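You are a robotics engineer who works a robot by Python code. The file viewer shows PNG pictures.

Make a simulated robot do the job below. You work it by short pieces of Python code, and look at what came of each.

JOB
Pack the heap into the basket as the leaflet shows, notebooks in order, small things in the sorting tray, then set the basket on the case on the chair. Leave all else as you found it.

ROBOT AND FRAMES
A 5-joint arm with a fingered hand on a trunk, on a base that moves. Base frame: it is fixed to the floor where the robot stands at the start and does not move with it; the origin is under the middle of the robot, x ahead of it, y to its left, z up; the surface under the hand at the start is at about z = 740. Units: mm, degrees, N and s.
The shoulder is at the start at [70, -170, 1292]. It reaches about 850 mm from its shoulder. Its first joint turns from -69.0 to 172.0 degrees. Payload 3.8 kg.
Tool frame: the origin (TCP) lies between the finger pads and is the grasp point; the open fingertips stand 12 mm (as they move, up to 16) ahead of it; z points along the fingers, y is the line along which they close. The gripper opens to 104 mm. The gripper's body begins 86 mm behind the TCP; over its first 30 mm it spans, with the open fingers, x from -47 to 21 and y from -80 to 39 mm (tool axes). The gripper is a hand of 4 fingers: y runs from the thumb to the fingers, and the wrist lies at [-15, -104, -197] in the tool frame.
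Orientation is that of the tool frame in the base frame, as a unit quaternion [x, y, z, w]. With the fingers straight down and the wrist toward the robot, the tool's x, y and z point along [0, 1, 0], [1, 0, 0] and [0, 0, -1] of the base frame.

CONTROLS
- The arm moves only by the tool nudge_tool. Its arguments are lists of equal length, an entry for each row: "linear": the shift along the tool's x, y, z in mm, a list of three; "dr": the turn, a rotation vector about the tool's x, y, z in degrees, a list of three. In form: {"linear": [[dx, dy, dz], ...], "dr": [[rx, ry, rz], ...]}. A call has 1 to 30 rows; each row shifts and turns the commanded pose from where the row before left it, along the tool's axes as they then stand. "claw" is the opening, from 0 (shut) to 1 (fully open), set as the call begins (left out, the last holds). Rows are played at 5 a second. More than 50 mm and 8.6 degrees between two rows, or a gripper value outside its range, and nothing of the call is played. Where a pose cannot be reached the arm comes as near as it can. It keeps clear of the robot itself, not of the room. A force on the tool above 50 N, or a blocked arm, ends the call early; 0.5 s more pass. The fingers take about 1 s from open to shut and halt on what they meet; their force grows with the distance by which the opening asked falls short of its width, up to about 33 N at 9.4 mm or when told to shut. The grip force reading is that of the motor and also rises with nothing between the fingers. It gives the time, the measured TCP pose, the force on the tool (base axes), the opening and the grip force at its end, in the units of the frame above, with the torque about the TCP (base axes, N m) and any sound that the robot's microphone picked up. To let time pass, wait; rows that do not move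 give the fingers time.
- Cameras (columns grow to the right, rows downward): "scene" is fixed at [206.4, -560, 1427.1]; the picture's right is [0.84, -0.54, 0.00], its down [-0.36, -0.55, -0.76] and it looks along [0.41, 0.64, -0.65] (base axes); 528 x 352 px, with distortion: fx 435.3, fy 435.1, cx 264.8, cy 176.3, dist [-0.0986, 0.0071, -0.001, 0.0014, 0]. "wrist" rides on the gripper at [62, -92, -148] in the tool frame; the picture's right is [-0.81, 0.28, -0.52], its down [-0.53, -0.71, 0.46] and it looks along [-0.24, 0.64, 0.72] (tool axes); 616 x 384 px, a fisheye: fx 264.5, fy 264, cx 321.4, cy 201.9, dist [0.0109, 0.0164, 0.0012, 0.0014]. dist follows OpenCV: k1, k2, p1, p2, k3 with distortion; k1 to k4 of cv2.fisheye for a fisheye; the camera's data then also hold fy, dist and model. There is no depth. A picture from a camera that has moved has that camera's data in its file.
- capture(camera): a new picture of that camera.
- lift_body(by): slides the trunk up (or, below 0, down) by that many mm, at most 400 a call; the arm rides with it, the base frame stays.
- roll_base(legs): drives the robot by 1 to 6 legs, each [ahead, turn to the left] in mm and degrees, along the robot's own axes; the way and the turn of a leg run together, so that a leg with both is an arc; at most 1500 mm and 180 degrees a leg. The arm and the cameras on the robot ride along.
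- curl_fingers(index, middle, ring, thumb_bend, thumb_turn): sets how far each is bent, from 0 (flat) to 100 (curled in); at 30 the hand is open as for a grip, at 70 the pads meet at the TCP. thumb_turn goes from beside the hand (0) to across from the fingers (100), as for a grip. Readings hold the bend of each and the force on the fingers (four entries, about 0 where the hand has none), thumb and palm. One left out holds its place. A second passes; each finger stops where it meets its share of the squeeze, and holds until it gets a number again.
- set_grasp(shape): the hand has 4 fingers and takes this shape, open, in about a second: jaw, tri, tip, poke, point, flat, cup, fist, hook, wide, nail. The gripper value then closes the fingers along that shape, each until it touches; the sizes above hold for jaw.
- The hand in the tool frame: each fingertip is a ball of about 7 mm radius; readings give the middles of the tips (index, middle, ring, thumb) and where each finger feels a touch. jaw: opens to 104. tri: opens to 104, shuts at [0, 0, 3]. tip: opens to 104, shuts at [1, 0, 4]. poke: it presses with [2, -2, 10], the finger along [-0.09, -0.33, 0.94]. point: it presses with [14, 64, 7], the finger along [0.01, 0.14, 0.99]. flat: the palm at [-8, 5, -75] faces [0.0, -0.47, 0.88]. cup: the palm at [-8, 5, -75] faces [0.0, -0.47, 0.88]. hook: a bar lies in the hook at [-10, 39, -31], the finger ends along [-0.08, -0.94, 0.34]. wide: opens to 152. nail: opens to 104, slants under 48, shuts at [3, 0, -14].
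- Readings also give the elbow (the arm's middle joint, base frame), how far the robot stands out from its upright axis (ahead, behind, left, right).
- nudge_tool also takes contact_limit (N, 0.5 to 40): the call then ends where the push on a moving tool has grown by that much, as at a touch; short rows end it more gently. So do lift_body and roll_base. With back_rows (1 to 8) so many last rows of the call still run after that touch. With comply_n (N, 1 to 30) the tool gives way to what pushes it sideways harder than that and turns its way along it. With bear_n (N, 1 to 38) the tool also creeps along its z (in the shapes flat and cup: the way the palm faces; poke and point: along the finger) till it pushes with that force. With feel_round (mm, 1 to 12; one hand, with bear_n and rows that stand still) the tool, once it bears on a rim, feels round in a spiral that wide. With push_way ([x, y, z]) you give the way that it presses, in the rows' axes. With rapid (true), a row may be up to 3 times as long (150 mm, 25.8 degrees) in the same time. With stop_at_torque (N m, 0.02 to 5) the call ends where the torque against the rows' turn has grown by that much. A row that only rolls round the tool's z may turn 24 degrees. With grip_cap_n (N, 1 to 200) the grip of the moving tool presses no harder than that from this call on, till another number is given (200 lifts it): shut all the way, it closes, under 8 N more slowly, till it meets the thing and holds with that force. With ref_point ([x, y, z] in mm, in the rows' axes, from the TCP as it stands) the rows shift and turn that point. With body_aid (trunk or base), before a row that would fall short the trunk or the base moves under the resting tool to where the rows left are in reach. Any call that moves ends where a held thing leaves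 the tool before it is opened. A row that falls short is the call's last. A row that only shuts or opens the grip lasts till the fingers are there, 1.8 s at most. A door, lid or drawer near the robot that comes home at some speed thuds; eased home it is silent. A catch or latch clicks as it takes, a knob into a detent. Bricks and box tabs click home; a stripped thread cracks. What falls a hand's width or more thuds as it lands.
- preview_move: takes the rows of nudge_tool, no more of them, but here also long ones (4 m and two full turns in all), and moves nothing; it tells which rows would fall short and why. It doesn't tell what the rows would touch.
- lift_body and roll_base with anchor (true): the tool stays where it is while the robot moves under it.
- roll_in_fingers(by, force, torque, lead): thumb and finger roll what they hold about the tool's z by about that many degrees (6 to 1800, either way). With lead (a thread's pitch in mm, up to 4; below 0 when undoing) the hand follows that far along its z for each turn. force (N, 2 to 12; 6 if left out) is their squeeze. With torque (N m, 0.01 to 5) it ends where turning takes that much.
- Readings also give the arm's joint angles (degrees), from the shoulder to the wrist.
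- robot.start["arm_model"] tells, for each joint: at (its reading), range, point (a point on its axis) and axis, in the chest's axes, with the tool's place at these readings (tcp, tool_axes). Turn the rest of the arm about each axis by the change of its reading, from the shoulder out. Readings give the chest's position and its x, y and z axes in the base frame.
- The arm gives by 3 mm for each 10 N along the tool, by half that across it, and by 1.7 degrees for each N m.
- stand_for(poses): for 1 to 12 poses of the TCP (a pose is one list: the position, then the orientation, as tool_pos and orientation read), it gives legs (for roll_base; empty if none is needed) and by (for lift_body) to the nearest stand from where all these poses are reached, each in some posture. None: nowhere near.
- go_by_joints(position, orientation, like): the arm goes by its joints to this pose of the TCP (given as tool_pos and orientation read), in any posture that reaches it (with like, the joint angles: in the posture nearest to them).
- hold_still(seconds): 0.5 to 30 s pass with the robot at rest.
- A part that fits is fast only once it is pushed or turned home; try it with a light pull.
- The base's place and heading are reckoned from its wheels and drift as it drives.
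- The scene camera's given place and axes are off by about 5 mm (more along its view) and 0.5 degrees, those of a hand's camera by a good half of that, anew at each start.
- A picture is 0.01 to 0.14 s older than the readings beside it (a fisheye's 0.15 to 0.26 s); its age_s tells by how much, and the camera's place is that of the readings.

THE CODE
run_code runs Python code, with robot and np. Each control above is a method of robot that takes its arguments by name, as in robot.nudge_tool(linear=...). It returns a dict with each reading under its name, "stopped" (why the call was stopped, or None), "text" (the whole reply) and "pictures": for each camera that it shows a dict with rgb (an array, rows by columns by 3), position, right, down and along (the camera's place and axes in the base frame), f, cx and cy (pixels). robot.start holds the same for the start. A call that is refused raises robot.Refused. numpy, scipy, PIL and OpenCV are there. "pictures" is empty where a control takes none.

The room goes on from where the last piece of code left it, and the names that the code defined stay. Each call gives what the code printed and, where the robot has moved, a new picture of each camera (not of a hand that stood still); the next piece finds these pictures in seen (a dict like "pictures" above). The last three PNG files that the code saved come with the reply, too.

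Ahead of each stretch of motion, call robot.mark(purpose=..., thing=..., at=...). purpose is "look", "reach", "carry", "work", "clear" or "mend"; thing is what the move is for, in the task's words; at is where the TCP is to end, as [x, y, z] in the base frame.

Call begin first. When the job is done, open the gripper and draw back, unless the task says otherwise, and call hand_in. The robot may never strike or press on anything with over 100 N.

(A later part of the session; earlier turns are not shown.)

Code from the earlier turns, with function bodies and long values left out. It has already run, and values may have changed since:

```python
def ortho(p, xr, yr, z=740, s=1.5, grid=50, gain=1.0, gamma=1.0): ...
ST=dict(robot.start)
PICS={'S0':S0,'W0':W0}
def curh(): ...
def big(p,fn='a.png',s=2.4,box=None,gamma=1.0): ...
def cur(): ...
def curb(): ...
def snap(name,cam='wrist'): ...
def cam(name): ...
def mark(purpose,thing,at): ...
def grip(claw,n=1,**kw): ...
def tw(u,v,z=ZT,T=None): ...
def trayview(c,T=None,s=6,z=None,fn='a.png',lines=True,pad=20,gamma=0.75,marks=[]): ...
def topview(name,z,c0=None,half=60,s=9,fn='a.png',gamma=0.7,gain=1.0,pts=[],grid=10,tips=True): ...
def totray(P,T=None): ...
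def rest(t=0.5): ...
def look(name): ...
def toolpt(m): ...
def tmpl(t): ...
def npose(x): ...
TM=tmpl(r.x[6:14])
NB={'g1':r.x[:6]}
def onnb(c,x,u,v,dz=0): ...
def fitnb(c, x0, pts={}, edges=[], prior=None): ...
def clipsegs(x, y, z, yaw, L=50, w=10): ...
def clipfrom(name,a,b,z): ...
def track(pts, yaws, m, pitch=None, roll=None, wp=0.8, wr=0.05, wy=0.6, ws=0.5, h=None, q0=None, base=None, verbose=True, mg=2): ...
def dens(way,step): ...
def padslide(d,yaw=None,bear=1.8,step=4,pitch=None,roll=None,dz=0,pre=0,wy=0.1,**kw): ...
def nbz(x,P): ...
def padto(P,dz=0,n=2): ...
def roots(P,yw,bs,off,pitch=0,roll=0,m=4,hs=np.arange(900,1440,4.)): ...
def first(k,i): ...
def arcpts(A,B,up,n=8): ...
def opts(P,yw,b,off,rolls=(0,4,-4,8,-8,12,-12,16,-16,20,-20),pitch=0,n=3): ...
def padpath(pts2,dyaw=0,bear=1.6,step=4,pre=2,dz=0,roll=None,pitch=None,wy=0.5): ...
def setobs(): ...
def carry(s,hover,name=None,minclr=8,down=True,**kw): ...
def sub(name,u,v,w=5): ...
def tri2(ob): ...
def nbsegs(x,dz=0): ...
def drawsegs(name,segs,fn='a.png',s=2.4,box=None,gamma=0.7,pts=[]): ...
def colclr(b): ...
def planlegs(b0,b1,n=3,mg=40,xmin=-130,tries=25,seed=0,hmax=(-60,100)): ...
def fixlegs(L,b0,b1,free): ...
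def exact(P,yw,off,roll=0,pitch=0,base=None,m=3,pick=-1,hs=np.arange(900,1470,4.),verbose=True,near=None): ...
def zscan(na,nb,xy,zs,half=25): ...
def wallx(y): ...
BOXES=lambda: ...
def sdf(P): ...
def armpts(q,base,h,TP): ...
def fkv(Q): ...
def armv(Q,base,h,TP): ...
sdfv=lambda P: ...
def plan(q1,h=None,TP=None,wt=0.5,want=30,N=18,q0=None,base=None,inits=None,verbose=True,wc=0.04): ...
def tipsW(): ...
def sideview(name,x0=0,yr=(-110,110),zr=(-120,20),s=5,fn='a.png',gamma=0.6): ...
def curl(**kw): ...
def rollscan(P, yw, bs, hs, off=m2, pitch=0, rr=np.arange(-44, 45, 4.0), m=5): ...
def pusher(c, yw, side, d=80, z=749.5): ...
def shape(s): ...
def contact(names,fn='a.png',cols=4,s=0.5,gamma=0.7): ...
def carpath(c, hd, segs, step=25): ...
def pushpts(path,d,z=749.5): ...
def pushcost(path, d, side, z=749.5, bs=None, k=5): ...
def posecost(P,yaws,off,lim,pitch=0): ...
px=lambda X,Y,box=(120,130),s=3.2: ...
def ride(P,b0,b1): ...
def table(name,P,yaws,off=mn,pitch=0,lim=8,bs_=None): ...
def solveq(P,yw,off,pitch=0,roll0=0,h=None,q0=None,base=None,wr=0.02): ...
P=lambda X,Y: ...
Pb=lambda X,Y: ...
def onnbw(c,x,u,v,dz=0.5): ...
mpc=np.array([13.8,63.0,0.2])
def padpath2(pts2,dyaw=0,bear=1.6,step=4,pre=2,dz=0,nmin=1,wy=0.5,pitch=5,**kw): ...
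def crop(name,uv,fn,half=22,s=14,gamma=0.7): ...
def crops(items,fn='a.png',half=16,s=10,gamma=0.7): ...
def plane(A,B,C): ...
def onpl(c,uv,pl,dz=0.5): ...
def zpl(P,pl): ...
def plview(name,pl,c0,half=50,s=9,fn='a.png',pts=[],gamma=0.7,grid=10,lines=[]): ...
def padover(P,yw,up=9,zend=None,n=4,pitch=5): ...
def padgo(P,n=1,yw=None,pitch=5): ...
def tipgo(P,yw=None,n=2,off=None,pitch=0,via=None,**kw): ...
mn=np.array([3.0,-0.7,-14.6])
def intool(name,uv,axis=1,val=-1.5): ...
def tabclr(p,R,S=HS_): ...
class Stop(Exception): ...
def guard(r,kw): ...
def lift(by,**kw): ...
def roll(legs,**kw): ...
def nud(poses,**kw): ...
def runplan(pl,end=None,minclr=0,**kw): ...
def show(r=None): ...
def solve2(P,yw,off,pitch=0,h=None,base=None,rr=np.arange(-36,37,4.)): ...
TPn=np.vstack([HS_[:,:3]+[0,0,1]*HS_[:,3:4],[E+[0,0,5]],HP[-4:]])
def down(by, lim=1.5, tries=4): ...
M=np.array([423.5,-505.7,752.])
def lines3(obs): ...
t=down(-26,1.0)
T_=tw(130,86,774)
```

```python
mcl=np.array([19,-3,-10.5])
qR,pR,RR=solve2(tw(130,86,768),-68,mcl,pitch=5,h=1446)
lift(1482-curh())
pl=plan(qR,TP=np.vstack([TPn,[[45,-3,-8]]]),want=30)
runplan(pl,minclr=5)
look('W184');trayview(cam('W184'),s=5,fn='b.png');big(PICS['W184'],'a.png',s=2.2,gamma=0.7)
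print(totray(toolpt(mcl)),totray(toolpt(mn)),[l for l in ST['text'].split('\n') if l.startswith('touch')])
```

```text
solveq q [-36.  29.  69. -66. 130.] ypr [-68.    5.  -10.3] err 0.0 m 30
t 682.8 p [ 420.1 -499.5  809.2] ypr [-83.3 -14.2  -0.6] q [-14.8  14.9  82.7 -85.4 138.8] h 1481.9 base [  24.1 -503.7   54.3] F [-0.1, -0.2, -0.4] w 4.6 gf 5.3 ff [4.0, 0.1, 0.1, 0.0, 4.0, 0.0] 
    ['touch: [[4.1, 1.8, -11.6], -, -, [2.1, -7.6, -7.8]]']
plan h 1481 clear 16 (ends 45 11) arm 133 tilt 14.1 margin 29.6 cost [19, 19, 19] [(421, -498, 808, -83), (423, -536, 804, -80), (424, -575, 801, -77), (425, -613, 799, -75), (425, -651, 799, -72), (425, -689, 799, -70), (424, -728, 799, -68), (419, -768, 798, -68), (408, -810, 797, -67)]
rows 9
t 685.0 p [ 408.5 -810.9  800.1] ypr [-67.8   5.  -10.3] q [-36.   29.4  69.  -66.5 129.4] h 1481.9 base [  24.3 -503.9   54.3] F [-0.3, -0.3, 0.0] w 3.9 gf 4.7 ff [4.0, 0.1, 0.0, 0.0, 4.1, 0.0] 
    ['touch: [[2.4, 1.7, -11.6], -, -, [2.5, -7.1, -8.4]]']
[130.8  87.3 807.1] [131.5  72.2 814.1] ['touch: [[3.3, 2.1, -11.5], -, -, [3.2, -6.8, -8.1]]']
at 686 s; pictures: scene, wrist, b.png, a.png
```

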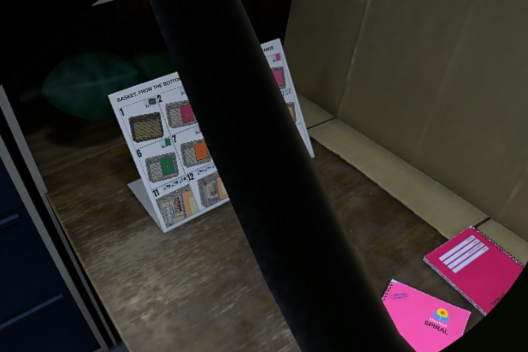

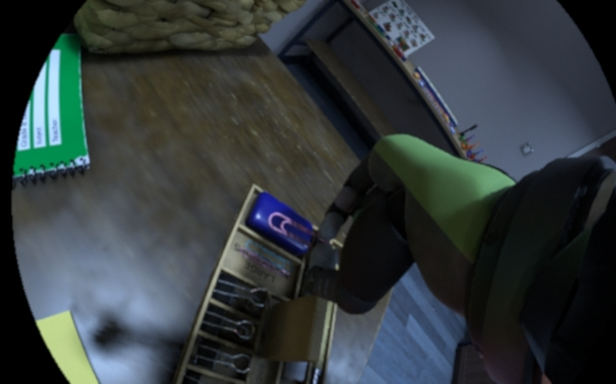

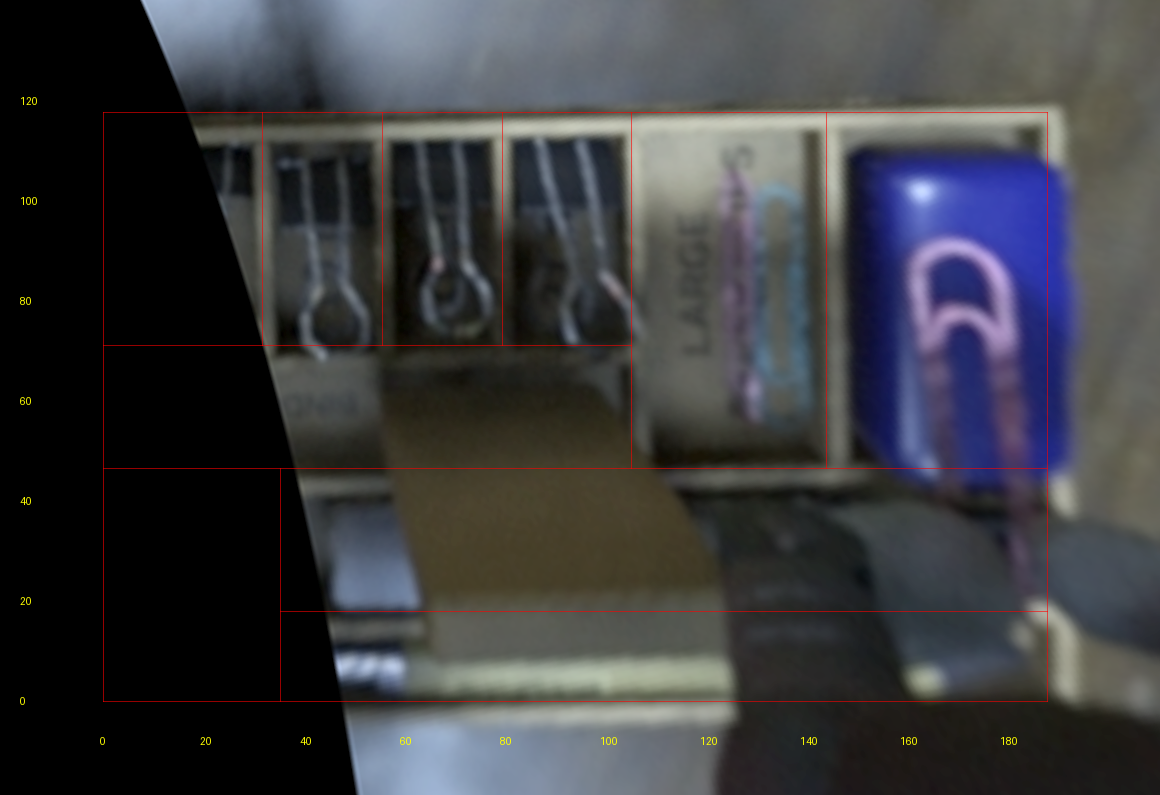

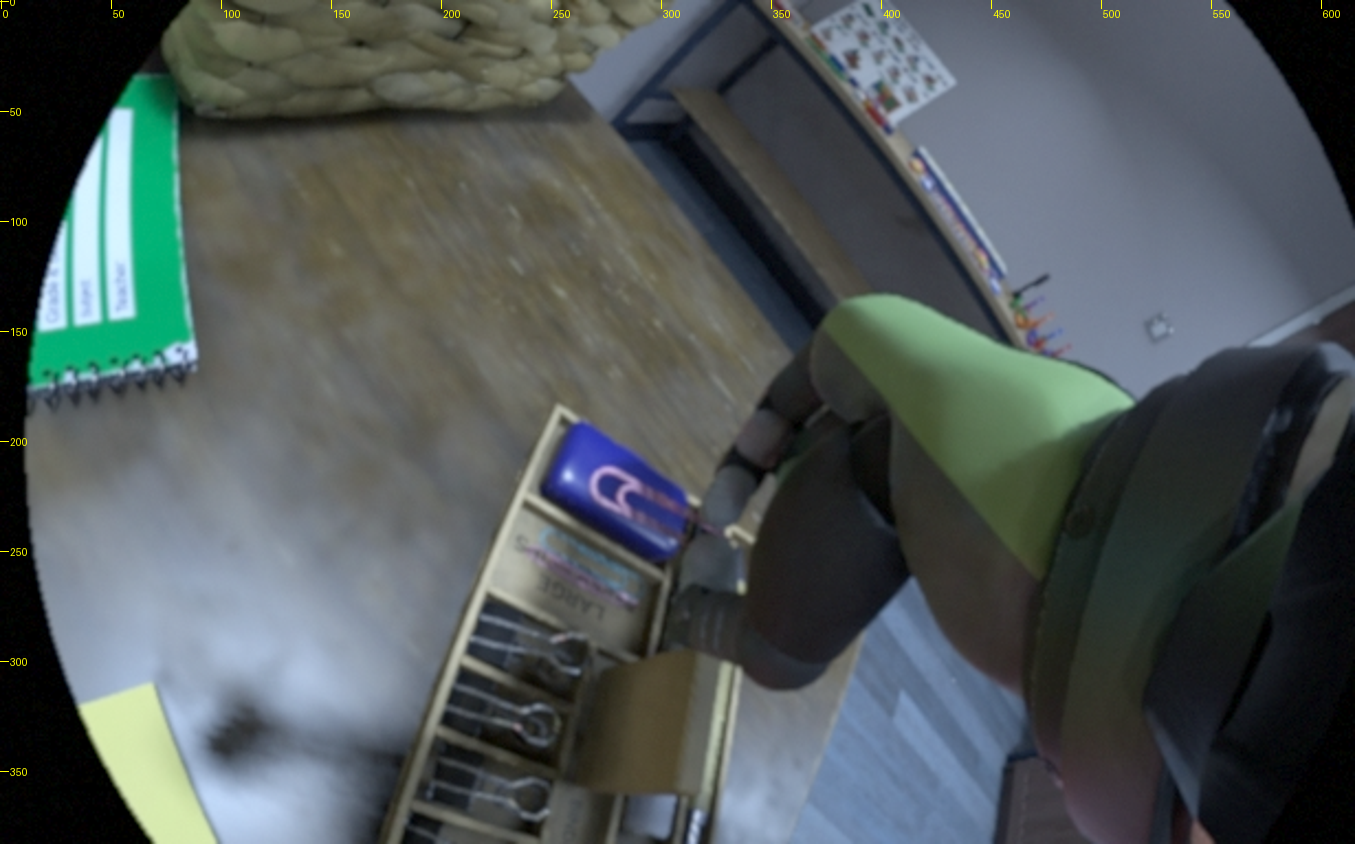

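```python
p,R=cur();print('tab clear',tabclr(p-[0,0,40],R))
t=down(-40,1.2);print(t,totray(toolpt(mcl)))
look('W185');trayview(cam('W185'),s=5,fn='b.png',z=toolpt(mcl)[2])
```

```text
tab clear [7.2, 7.1, 5.0]
t 688.5 p [ 410.1 -810.   758.9] ypr [-67.8   5.  -10.3] q [-35.9  29.4  68.8 -66.4 129.4] h 1443.4 base [  23.2 -505.4   54.3] F [0.1, -0.1, -1.3] w 4.7 gf 4.8 ff [3.7, 0.0, 0.0, 0.1, 4.0, 0.1] 
    ['touch: [[3.9, 1.9, -12.2], -, -, [3.9, -8.2, -8.9]]']
False [130.7  89.  765.6]
at 689 s; pictures: scene, wrist, b.png
```

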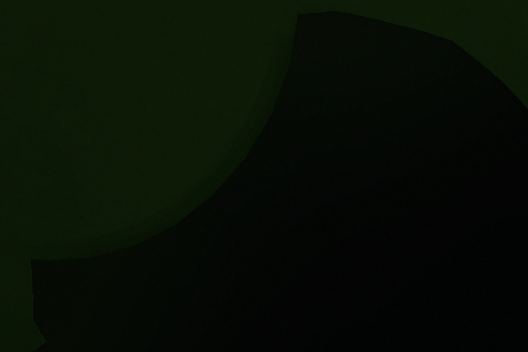

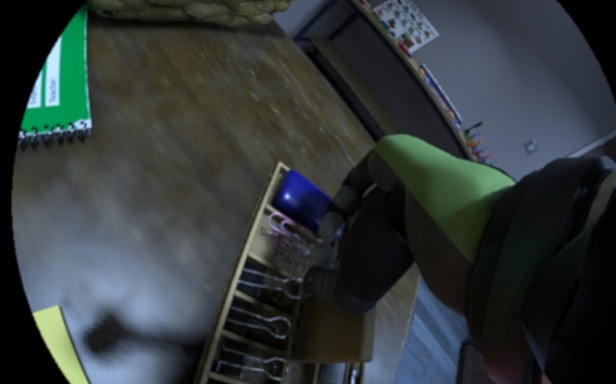

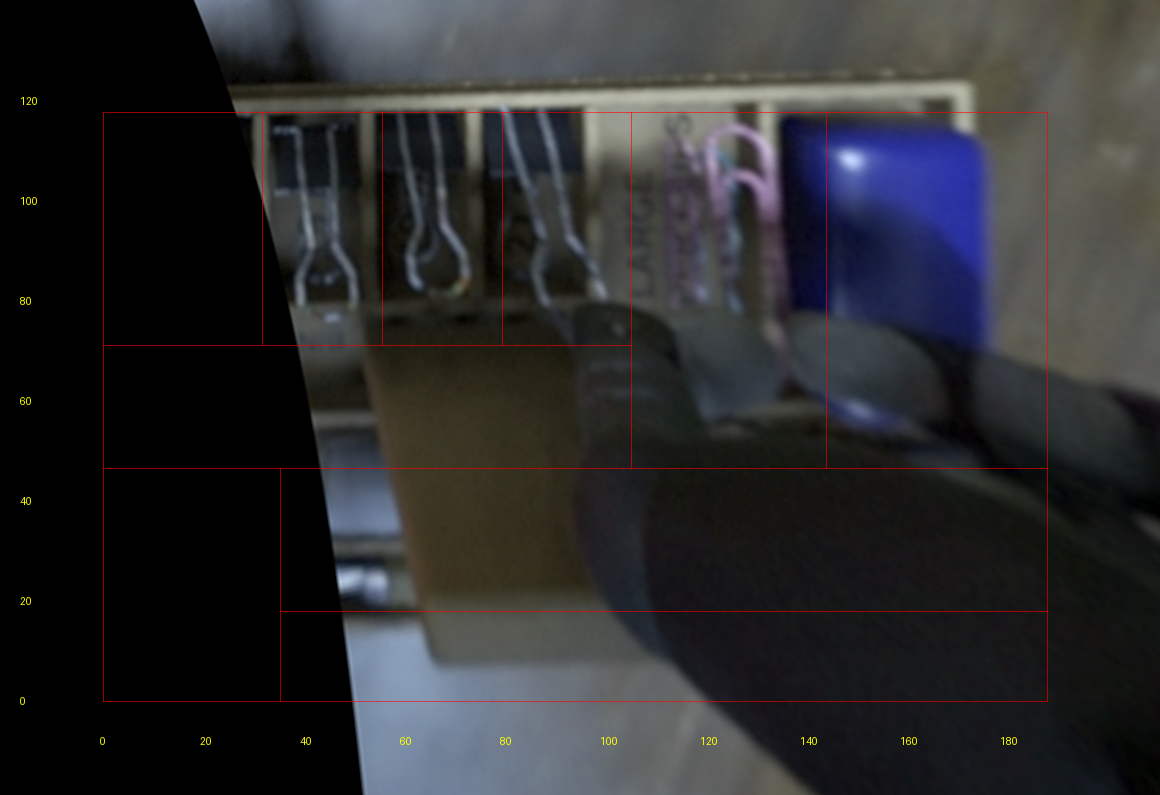

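```python
p,R=cur();d=tw(1,-5.5,0)-tw(0,0,0)+[0,0,-3];print(tabclr(p,R),tabclr(p+d,R))
tipgo(toolpt(mcl)+d,n=2,off=mcl,pitch=5,contact_limit=2)
print(totray(toolpt(mcl)))
if max(ST['finger forces'][1:4])<0.5:
    mark('clear','large pink paper clip',cur()[0]+[0,0,38])
    grip(0.13,n=2)
    lift(38)
    look('W186');trayview(cam('W186'),s=5,fn='b.png',z=745)
```

```text
[8.7, 5.6, 3.9] [3.9, 2.7, 1.3]
t 690.0 p [ 405.7 -814.4  755.7] ypr [-67.9   5.  -10.8] q [-35.7  29.1  67.9 -65.9 129. ] h 1443.5 base [  23.3 -505.3   54.3] F [-0.3, 0.5, 0.2] w 3.8 gf 5.1 ff [3.6, 0.0, 0.1, 0.0, 3.8, 0.1] 
    ['touch: [[4.0, 1.5, -11.9], -, -, [2.7, -7.8, -7.9]]']
[132.7  83.2 762.2]
t 691.1 p [ 405.4 -814.4  755.6] ypr [-67.9   5.  -10.8] q [-35.8  29.   67.9 -66.  129. ] h 1443.5 base [  23.2 -505.3   54.3] F [0.9, -0.8, -0.2] w 13.0 gf 0.0 ff [0.0, 0.0, 0.1, 0.1, 0.1, 0.0] 
    ['mean force: [0.09, 0.01, 0.21]']
t 692.2 p [ 406.3 -814.9  794.7] ypr [-67.9   5.  -10.8] q [-35.7  29.1  67.8 -65.9 129. ] h 1481.2 base [  23.4 -504.7   54.3] F [0.4, -0.3, 0.0] w 14.7 gf 0.0 ff [0.0, 0.0, 0.1, 0.0, 0.0, 0.0]
at 693 s; pictures: scene, wrist, b.png
```

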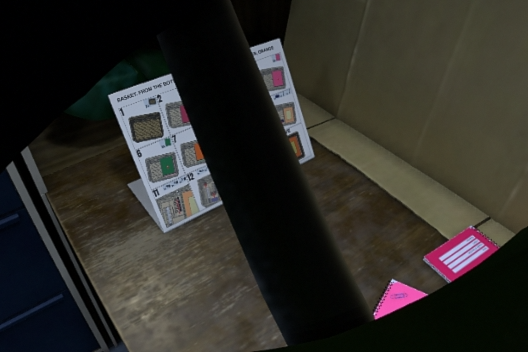

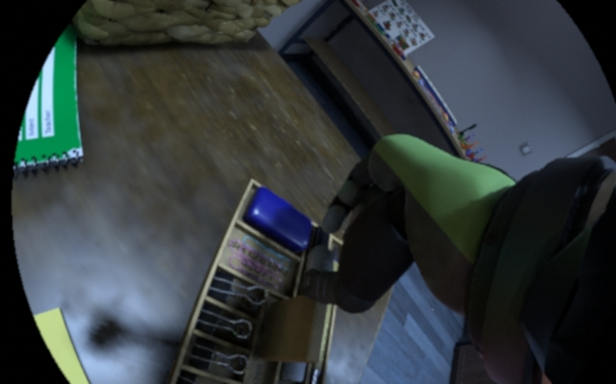

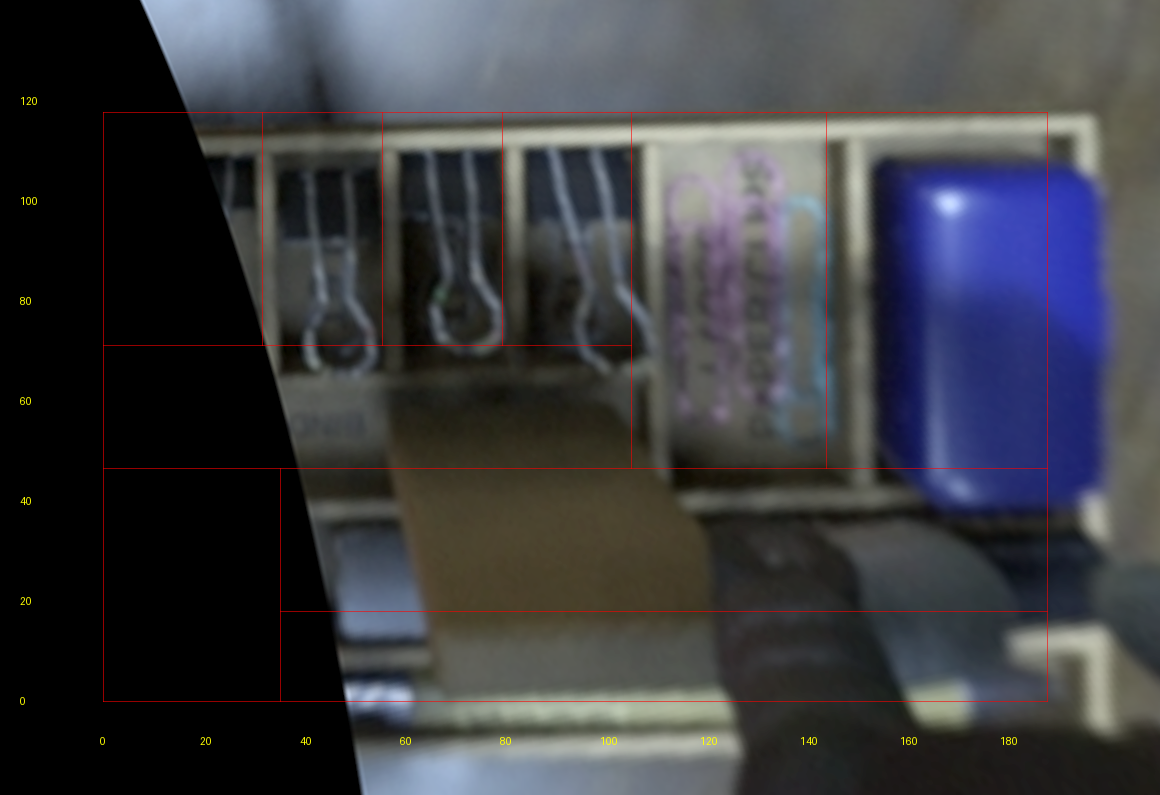

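```python
snap('S186','scene')
c=cam('W180');im=ortho(c,(380,800),(-740,-260),z=756,s=2,gamma=0.75);im.save('a.png')
big(PICS['S186'],'b.png',s=7,box=(360,215,528,352),gamma=0.8)
hs_=np.arange(960,1481,20.)
def scanp(P,yws,off,pit,hs_=hs_,b=None,lim=25):
    for yw in yws:
        ro,q=rollscan(np.array(P,float),yw,curb() if b is None else np.array(b,float),hs_,off=np.array(off,float),pitch=pit)
        ok=~np.isnan(ro[0])&(np.abs(np.nan_to_num(ro[0],nan=99))<=lim)
        if ok.any(): print('  pit',pit,'yaw',yw,[(int(h),int(r)) for h,r in zip(hs_[ok][::2],ro[0][ok][::2])])
print('pad at p1');scanp((653,-315,758),range(-30,91,15),mpc,5)
print('pad at edge');scanp((695,-420,765),range(-30,91,15),mpc,5)
print('pinch')
for pit in (15,-15): scanp((702,-434,758),(10,25,40,55,-125,-140,-155),mn,pit)
```

```text
pad at p1
  pit 5 yaw 0 [(1060, 5), (1100, 8), (1140, 12), (1180, 20)]
  pit 5 yaw 15 [(1060, -8), (1100, -6), (1140, -3), (1180, 0), (1220, 2), (1260, 6), (1300, 9), (1340, 12), (1380, 14), (1420, 15), (1460, 15)]
  pit 5 yaw 30 [(1040, -21), (1080, -19), (1120, 3), (1160, -14), (1200, -11), (1240, -8), (1280, -6), (1320, -4), (1360, -2), (1400, -1), (1440, 0)]
  pit 5 yaw 45 [(1100, 20), (1180, -23), (1220, -21), (1260, -18), (1300, -16), (1340, -15), (1380, -13), (1420, -12), (1460, -12)]
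  pit 5 yaw 60 [(1080, 19), (1440, -24)]
  pit 5 yaw 75 [(1000, 24), (1040, 17), (1080, 7)]
  pit 5 yaw 90 [(960, 16), (1000, 11), (1040, 4), (1080, -7)]
pad at edge
  pit 5 yaw -30 [(1100, 15)]
  pit 5 yaw -15 [(1120, -3), (1160, 2)]
  pit 5 yaw 0 [(1120, -14), (1160, -10), (1200, -5), (1240, 0), (1280, 10)]
  pit 5 yaw 15 [(1120, -24), (1160, -20), (1200, -16), (1240, -11), (1280, -6), (1320, -2), (1360, 1), (1400, 3), (1440, 5)]
  pit 5 yaw 30 [(1200, -24), (1240, -20), (1280, -16), (1320, -13), (1360, -10), (1400, -9), (1440, -8)]
  pit 5 yaw 45 [(1160, -20), (1300, -23), (1340, -21), (1380, -20), (1420, -19), (1460, -19)]
  pit 5 yaw 75 [(1060, 20), (1100, 13)]
  pit 5 yaw 90 [(960, 18), (1000, 15), (1040, 10), (1140, -10)]
pinch
  pit 15 yaw 10 [(1000, -24), (1040, -21), (1080, -17), (1120, -12), (1160, -5), (1200, 2), (1240, 10), (1280, 15), (1320, 17), (1360, 17)]
  pit 15 yaw 25 [(1100, -4), (1140, -18), (1180, -12), (1220, -8), (1260, -4), (1300, -2), (1340, 0), (1380, 0)]
  pit 15 yaw 40 [(1160, -23), (1200, -19), (1240, -16), (1280, -15), (1320, -14), (1360, -13), (1400, -13)]
  pit -15 yaw 10 [(1280, -23), (1320, -21), (1360, -17)]
  pit -15 yaw 25 [(1120, 22), (1360, -22)]
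  pit -15 yaw 40 [(1100, 20)]
  pit -15 yaw 55 [(1060, 23)]
at 693 s; pictures: a.png, b.png
```

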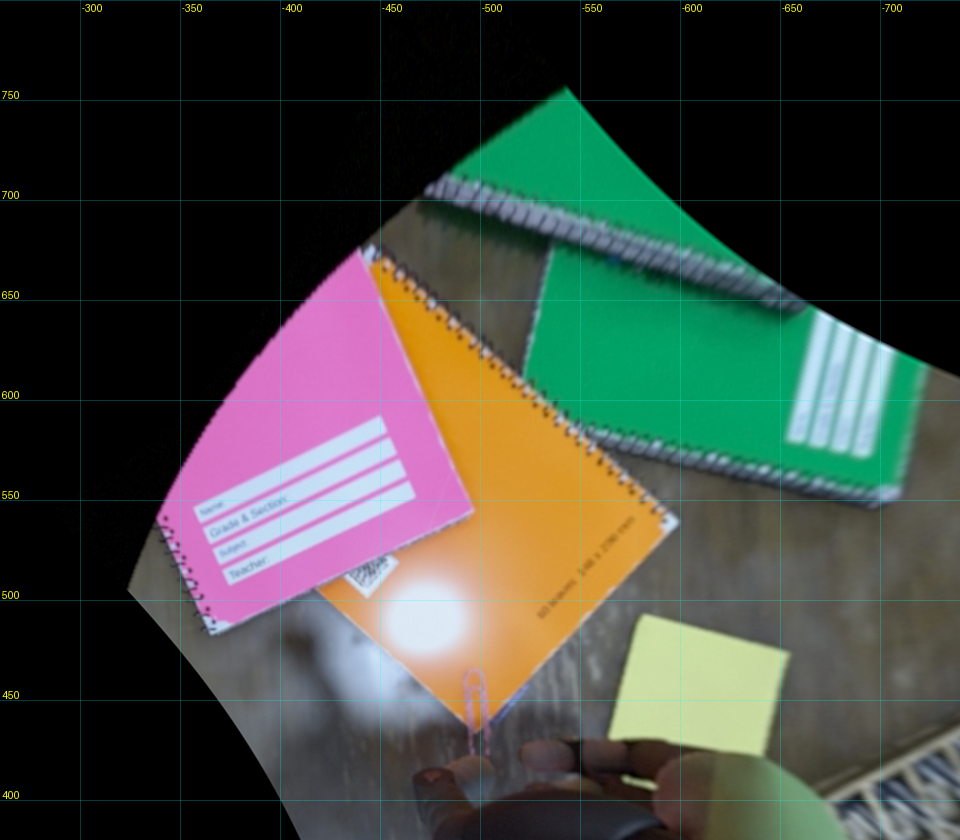

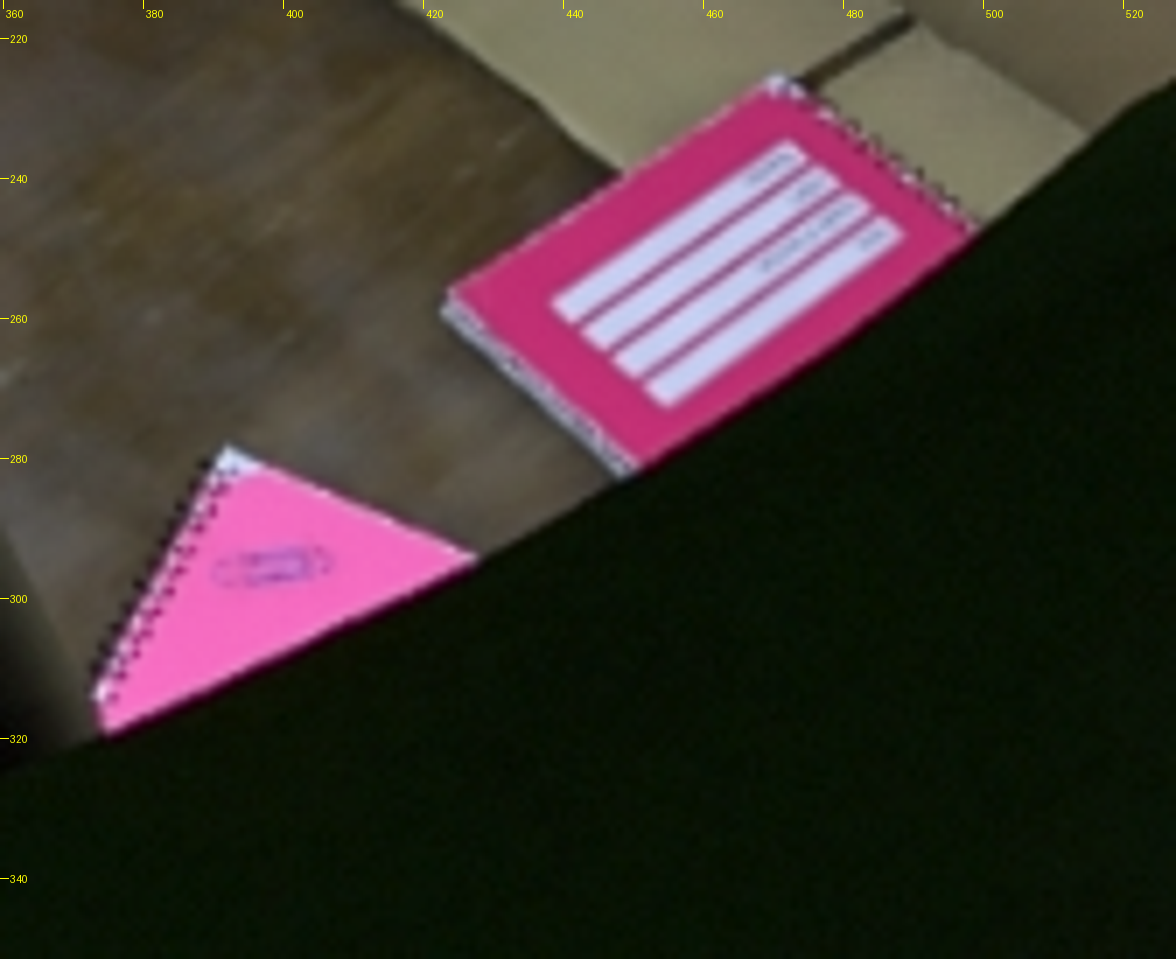

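```python
P1=np.array([649.,-313,760]);hw=1375
q1,p1_,R1=solve2(P1,40,mpc,pitch=5,h=hw)
mark('reach','purple paper clip on the pink notebook',p1_)
pl=plan(q1,TP=np.vstack([TPn,[[14,63,7]]]),want=35)
runplan(pl,minclr=10)
shape('point')
lift(hw+28-curh())
look('W187');topview('W187',753,c0=(670,-350),half=100,s=5,fn='c.png',tips=False,pts=[toolpt(mpc)]);print(toolpt(mpc))
```

```text
solveq q [ -2.  23.  72. -32.  20.] ypr [40.   5.  -9.8] err 0.0 m 46
plan h 1481 clear 24 (ends 9 91) arm 129 tilt 11.8 margin 30.3 cost [102, 88, 85] [(406, -813, 794, -67), (487, -766, 817, -49), (547, -706, 841, -30), (589, -643, 862, -11), (610, -585, 872, 3), (617, -530, 874, 15), (618, -476, 870, 24), (615, -421, 866, 32), (609, -364, 863, 39)]
rows 17
t 697.1 p [ 607.3 -360.6  862. ] ypr [40.1  4.5 -9.8] q [ -1.7  22.2  71.5 -32.3  19.5] h 1481.2 base [  23.2 -504.4   54.3] F [0.1, 0.5, 0.1] w 14.1 gf 0.1 ff [0.1, 0.1, 0.0, 0.0, 0.0, 0.0] 
t 698.7 p [ 607.  -360.6  862.1] ypr [40.1  4.7 -9.6] q [ -1.7  22.2  71.5 -32.3  19.5] h 1481.2 base [  23.1 -504.5   54.3] F [0.1, 0.1, 0.6] w 0.2 gf 0.1 ff [0.0, 0.0, 0.0, 0.1, 0.1, 0.0] 
t 700.2 p [ 608.2 -361.1  783.3] ypr [40.1  4.8 -9.8] q [ -1.7  22.3  71.7 -32.5  19.5] h 1402.4 base [  22.7 -505.2   54.3] F [-0.9, -0.5, 0.7] w 0.2 gf 0.1 ff [0.1, 0.0, 0.0, 0.1, 0.0, 0.0] 
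[ 647.7 -310.   785.7]
at 701 s; pictures: scene, wrist, c.png
```

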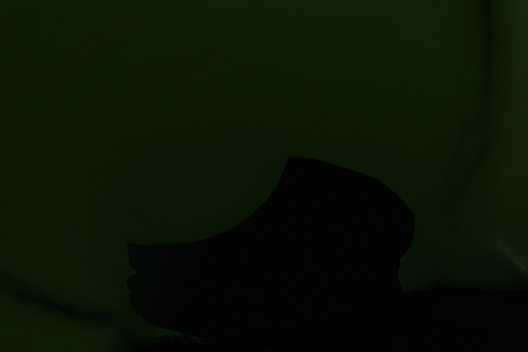

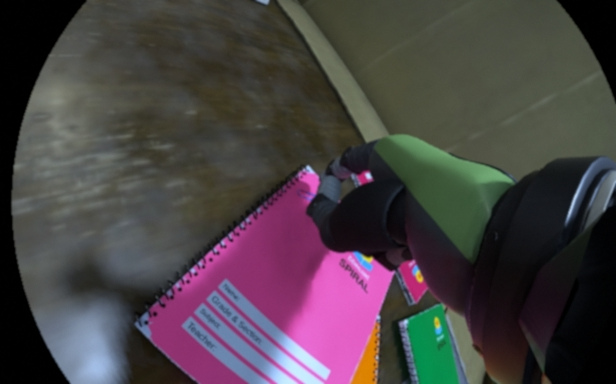

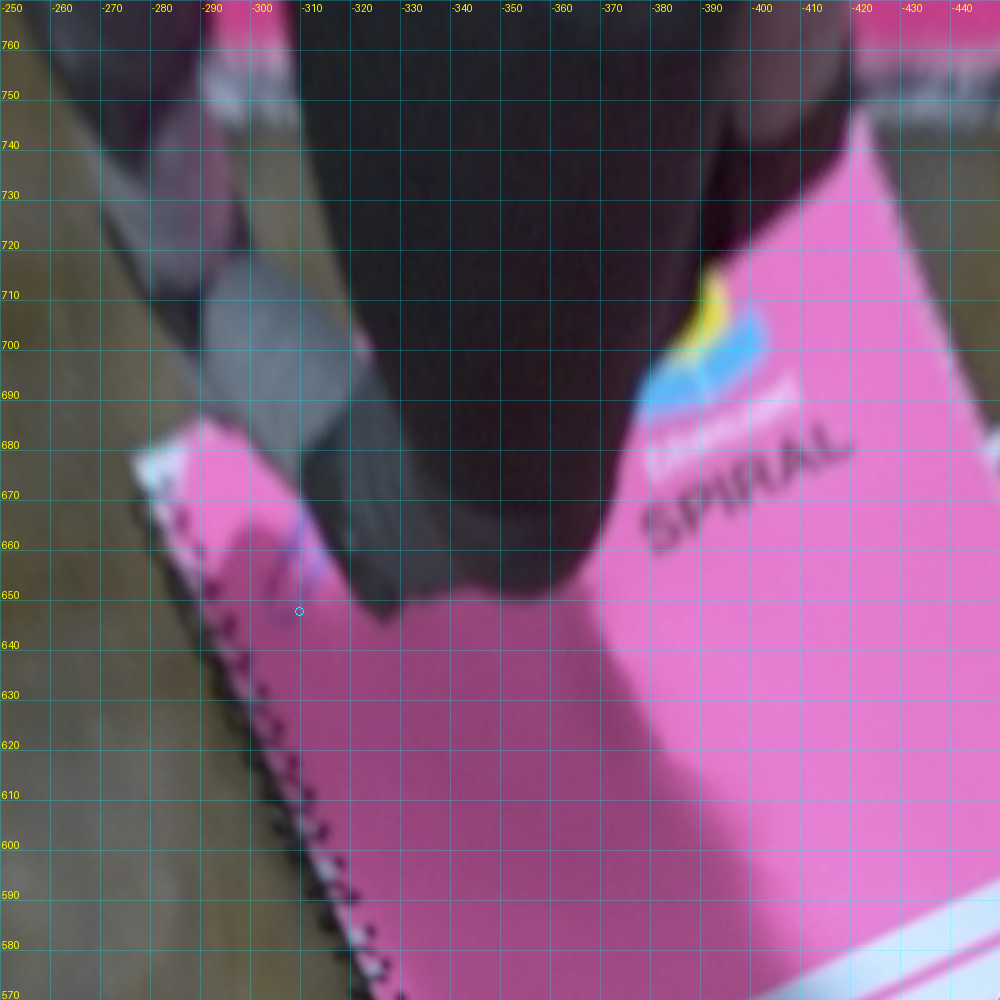

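```python
mark('work','purple paper clip on the pink notebook',[712,-413,765])
padgo([654,-310,778],n=1)
t=down(-24,1.2);print(t,toolpt(mpc))
look('W188');topview('W188',toolpt(mpc)[2]-6,c0=(660,-315),half=40,s=10,fn='c.png',tips=False,pts=[toolpt(mpc)])
print(NB)
```

```text
t 701.9 p [ 614.  -359.3  776. ] ypr [40.2  4.8 -9.9] q [  0.1  22.   67.9 -30.2  18.8] h 1402.4 base [  22.9 -505.1   54.3] F [0.1, 0.1, -0.8] w 0.2 gf 0.0 ff [0.0, 0.1, 0.0, 0.0, 0.0, 0.0] 
[ 653.4 -308.3  778.7]
t 704.2 p [ 615.4 -360.6  753.3] ypr [39.9  5.  -9.7] q [  0.   22.   67.8 -30.   18.9] h 1380.2 base [  22.8 -506.2   54.3] F [-0.3, 0.3, 1.3] w 0.2 gf 0.0 ff [1.3, 0.1, 0.1, 0.0, 0.1, 0.0] STOP the force on the tool changed by as much as was asked; the commanded pose is now the measured one
    ['touch: [[14.7, 61.9, 6.3], -, -, -]']
True [ 655.  -309.7  756.3]
{'g1': array([ 662.4, -651.2,  759.2,  -14.5,    0.7,    3.6]), 'red': array([ 421.5, -579.5,  757.7,   38. ,   -1.2,   -3. ]), 'pink': array([ 485.9, -370.5,  759.4,  -63.5,   -3.2,    1.7]), 'orange': array([ 438.1, -506.5,  758.8,  -39.9,   -4.5,    1.1])}
at 705 s; pictures: scene, wrist, c.png
```

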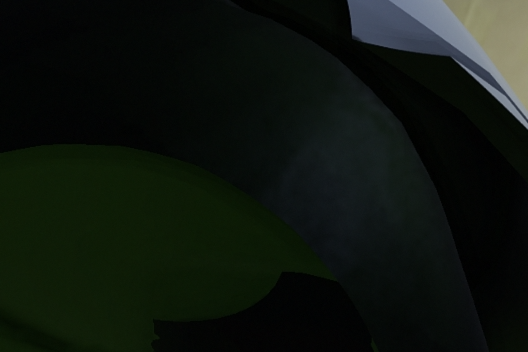

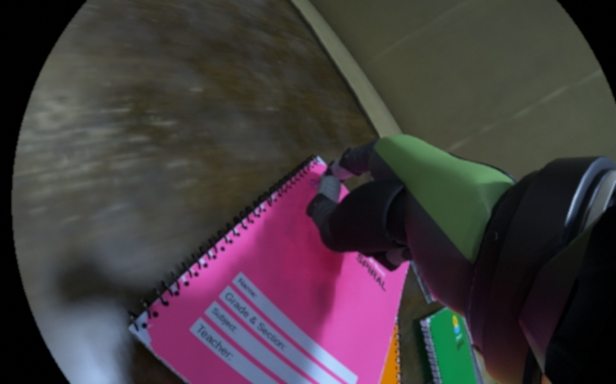

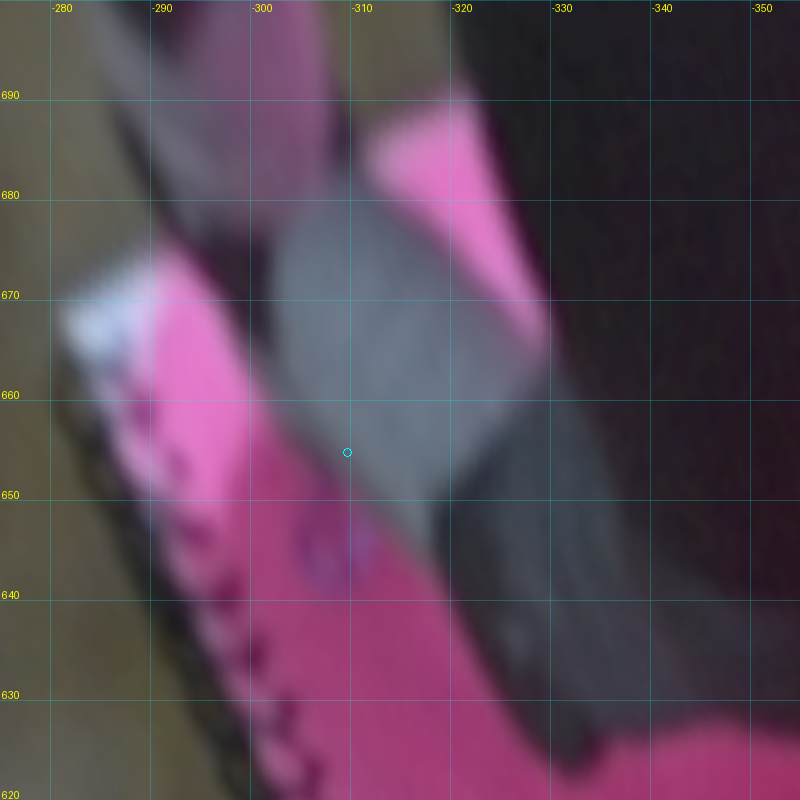

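```python
print(TM)
big(PICS['W187'],'a.png',s=3.6,box=(110,140,460,384),gamma=0.8);big(PICS['W188'],'b.png',s=3.6,box=(110,140,460,384),gamma=0.8)
print(cam('W187')['position'],cam('W188')['position'])
```

```text
{'TL': (0, np.float64(206.549184667984)), 'TR': (np.float64(145.67776612075767), np.float64(206.549184667984)), 'BR': (np.float64(145.67776612075767), 0), 'BL': (0, 0), 'sun': (np.float64(101.18377047091901), np.float64(181.80126568066098)), 'L1': (np.float64(17.95397776687341), np.float64(62.69044386496761)), 'L2': (np.float64(121.1956763782687), np.float64(62.69044386496761)), 'L3': (np.float64(121.1956763782687), np.float64(19.03131623887278)), 'L4': (np.float64(17.95397776687341), np.float64(19.03131623887278))}
[ 470.8 -365.2  914.3] [ 477.1 -364.4  883.6]
at 705 s; pictures: a.png, b.png
```

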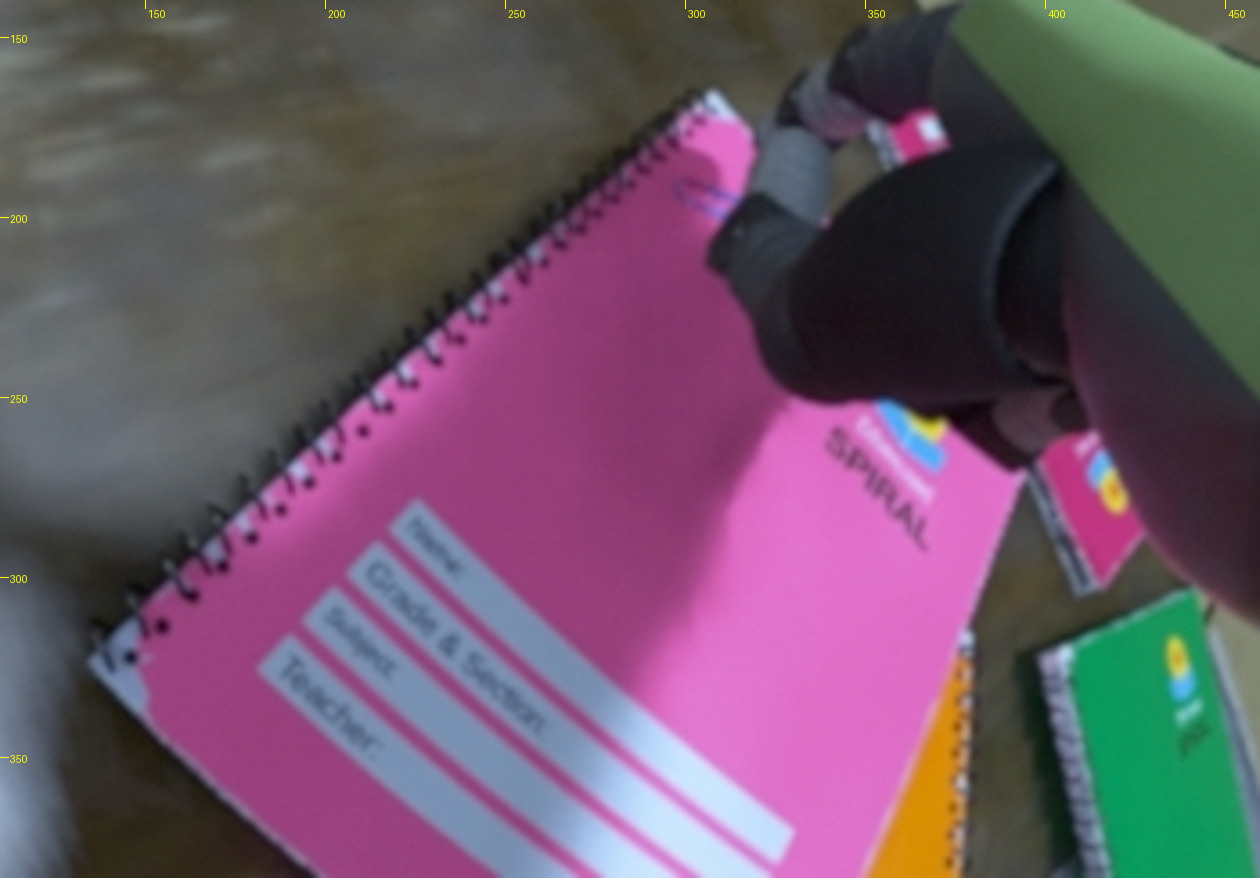

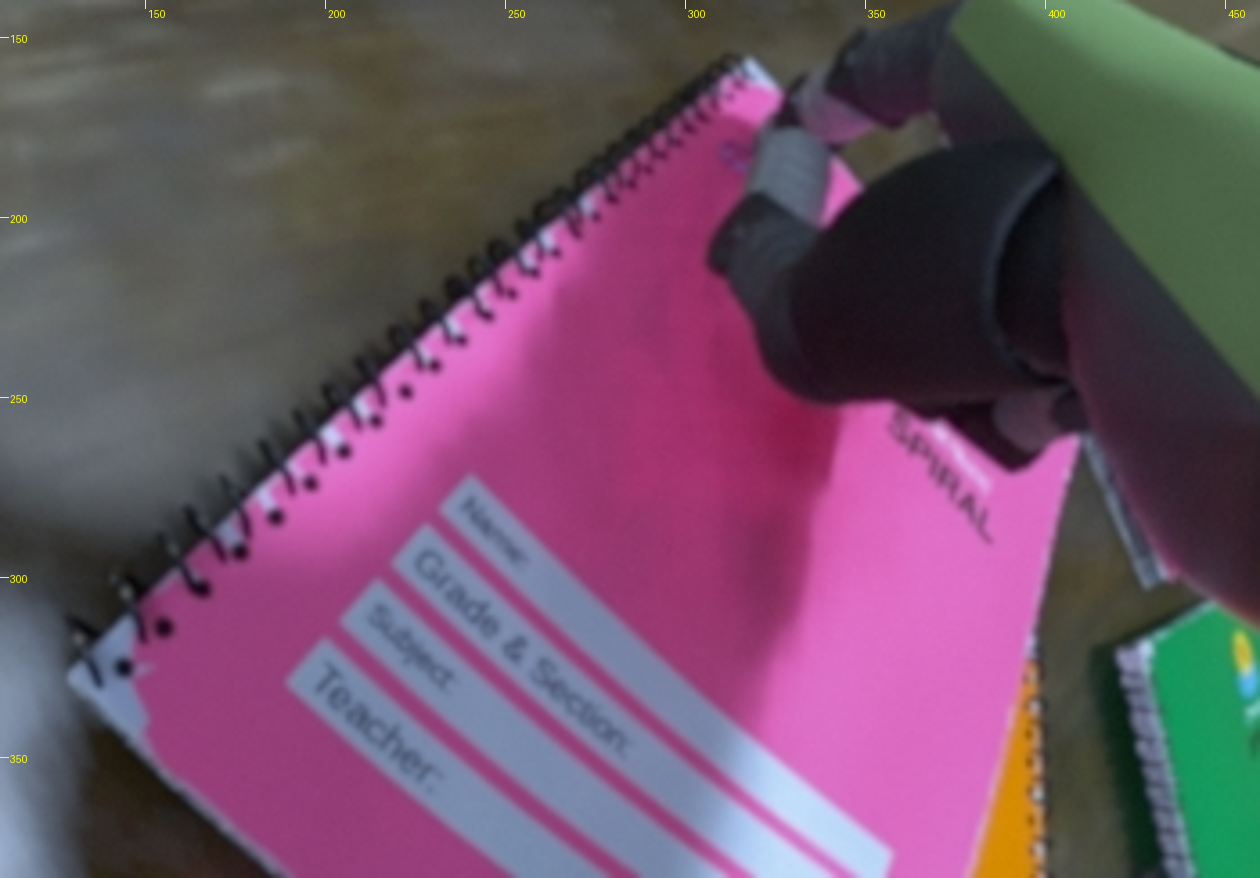

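```python
pp=lambda X,Y:np.array(px(X,Y,(110,140),3.6))
print(pp(0,0))
xa=fitnb(cam('W187'),NB['pink'],pts={'TL':pp(714,89),'BL':pp(86,661),'L1':pp(418,499),'L2':pp(796,830),'L4':pp(257,669)},edges=[('R',*pp(1020,490)),('R',*pp(960,640)),('R',*pp(868,870)),('B',*pp(315,872))])
xb=fitnb(cam('W188'),NB['pink'],pts={'TL':pp(751,56),'BL':pp(66,679),'L1':pp(471,473),'L2':pp(894,853),'L4':pp(285,682)},edges=[('R',*pp(1076,455)),('R',*pp(1033,640)),('R',*pp(972,870)),('B',*pp(278,872))])
print(onnbw(cam('W187'),xa,*pp(675,185)),onnbw(cam('W188'),xb,*pp(721,150)))
```

```text
[109.5 139.5]
pose [ 483.4 -365.6  752.9  -65.7   -2.1   -2.7] res [ 1.2  0.6  1.   1.9 -0.2 -1.7 -1.1 -0.8 -1.1 -0.4  1.1 -1.5 -0.5  0.4]
{'TL': [671.5, -280.4, 758.8], 'TR': [731.3, -413.0, 766.5], 'BR': [543.3, -498.2, 760.6], 'BL': [483.4, -365.6, 752.9]}
pose [ 484.1 -365.2  759.6  -65.9   -2.9    1.7] res [ 2.   0.6  1.   0.8 -0.1 -1.2 -1.3 -0.7 -1.7 -0.2  1.  -0.9 -0.7  0.5]
{'TL': [672.5, -281.0, 749.6], 'TR': [732.1, -413.8, 754.5], 'BR': [543.8, -498.0, 764.5], 'BL': [484.1, -365.2, 759.6]}
[ 640.  -306.4  758.8] [ 639.2 -307.4  752.4]
at 705 s; pictures: none, as the robot has not moved
```

```python
PK=(npose(xb)[0],npose(xb)[1][:,2])
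padpath2([[709,-402.5]],dyaw=-30,pre=0,dz=3.2,step=4.5)
look('W189');plview('W189',PK,(710,-410),half=40,s=10,fn='c.png',pts=[toolpt(mpc)])
```

```text
0 q [ -0.  22.  68. -30.  21.] ypr [38.9  5.  -9. ] err 0.0
   3 q [ -1.  23.  68. -30.  25.] ypr [35.1  5.  -7. ] err 0.0
   6 q [ -1.  24.  68. -30.  30.] ypr [31.4  5.  -5.1] err 0.0
   9 q [ -2.  25.  67. -30.  35.] ypr [27.7  5.  -3. ] err 0.0
   12 q [ -2.  26.  67. -30.  39.] ypr [23.9  5.  -1. ] err 0.0
   15 q [ -3.  27.  66. -30.  44.] ypr [20.2  5.   1.2] err 0.0
   18 q [ -3.  28.  66. -29.  49.] ypr [16.4  5.   3.5] err 0.0
   21 q [ -3.  29.  65. -28.  54.] ypr [12.7  5.   6. ] err 0.0
   23 q [ -4.  29.  64. -28.  57.] ypr [10.2  4.9  7.7] err 0.0
t 710.2 p [ 648.8 -426.7  751.2] ypr [10.   4.8  7.5] q [ -3.4  29.   63.9 -27.5  56.9] h 1380.2 base [  22.9 -506.1   54.3] F [0.5, 0.9, 0.0] w 95.7 gf 0.1 ff [0.7, 0.0, 0.0, 0.0, 0.0, 0.1] 
    ['touch: [[13.7, 62.3, 6.0], -, -, -]']
[ 708.1 -402.3  758.1]
at 711 s; pictures: scene, wrist, c.png
```

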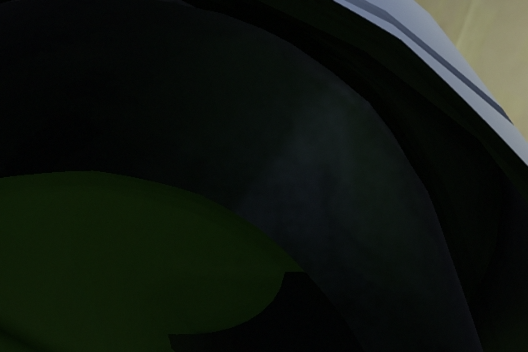

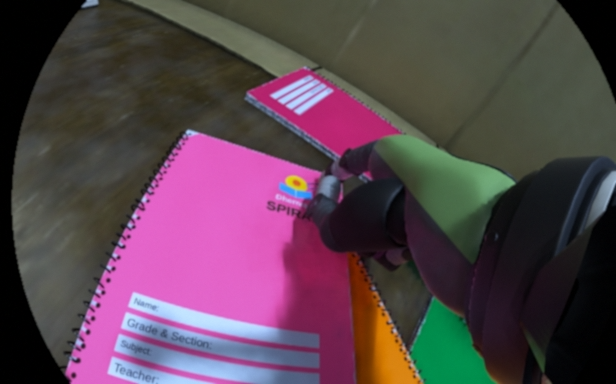

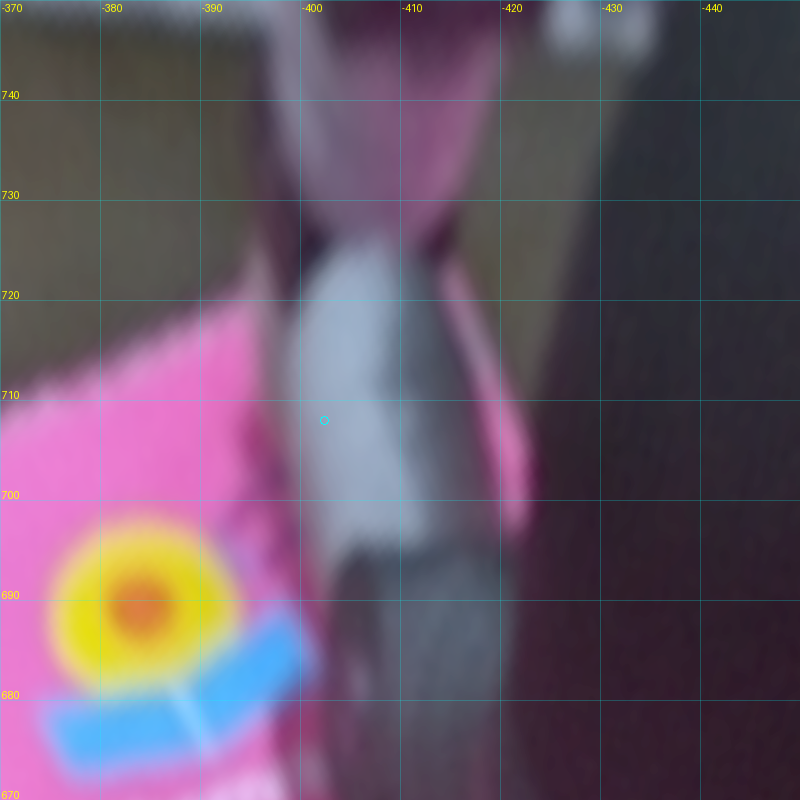

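```python
lift(14,contact_limit=10)
P0=toolpt(mpc);padover([716,-428,795],31,up=14,n=4)
look('W190');big(PICS['W190'],'a.png',s=3.6,box=(110,100,460,384),gamma=0.8)
PKf=(npose(xa)[0],npose(xa)[1][:,2]);plview('W190',PKf,(710,-410),half=40,s=10,fn='c.png',pts=[toolpt(mpc)])
```

```text
t 712.5 p [ 650.4 -425.6  764.3] ypr [10.   4.8  7.5] q [ -3.3  29.   63.8 -27.4  56.8] h 1393.6 base [  24.4 -503.9   54.3] F [0.4, -0.9, 0.5] w 0.0 gf 0.1 ff [0.0, 0.1, 0.0, 0.0, 0.0, 0.0] 
   0 q [ -4.  30.  67. -31.  55.] ypr [11.7  5.   5.2] err 0.07
   3 q [ -7.  34.  72. -33.  39.] ypr [25.7  5.2 -9.3] err 0.0
   4 q [ -7.  34.  72. -33.  33.] ypr [ 31.    4.4 -14.2] err 0.0
t 714.1 p [ 669.4 -473.3  794.5] ypr [ 31.    4.3 -14.3] q [ -7.6  34.2  71.8 -33.6  33. ] h 1393.6 base [  24.3 -503.7   54.3] F [0.4, 0.6, 0.8] w 0.0 gf 0.0 ff [0.0, 0.0, 0.0, 0.1, 0.0, 0.1]
at 715 s; pictures: scene, wrist, a.png, c.png
```

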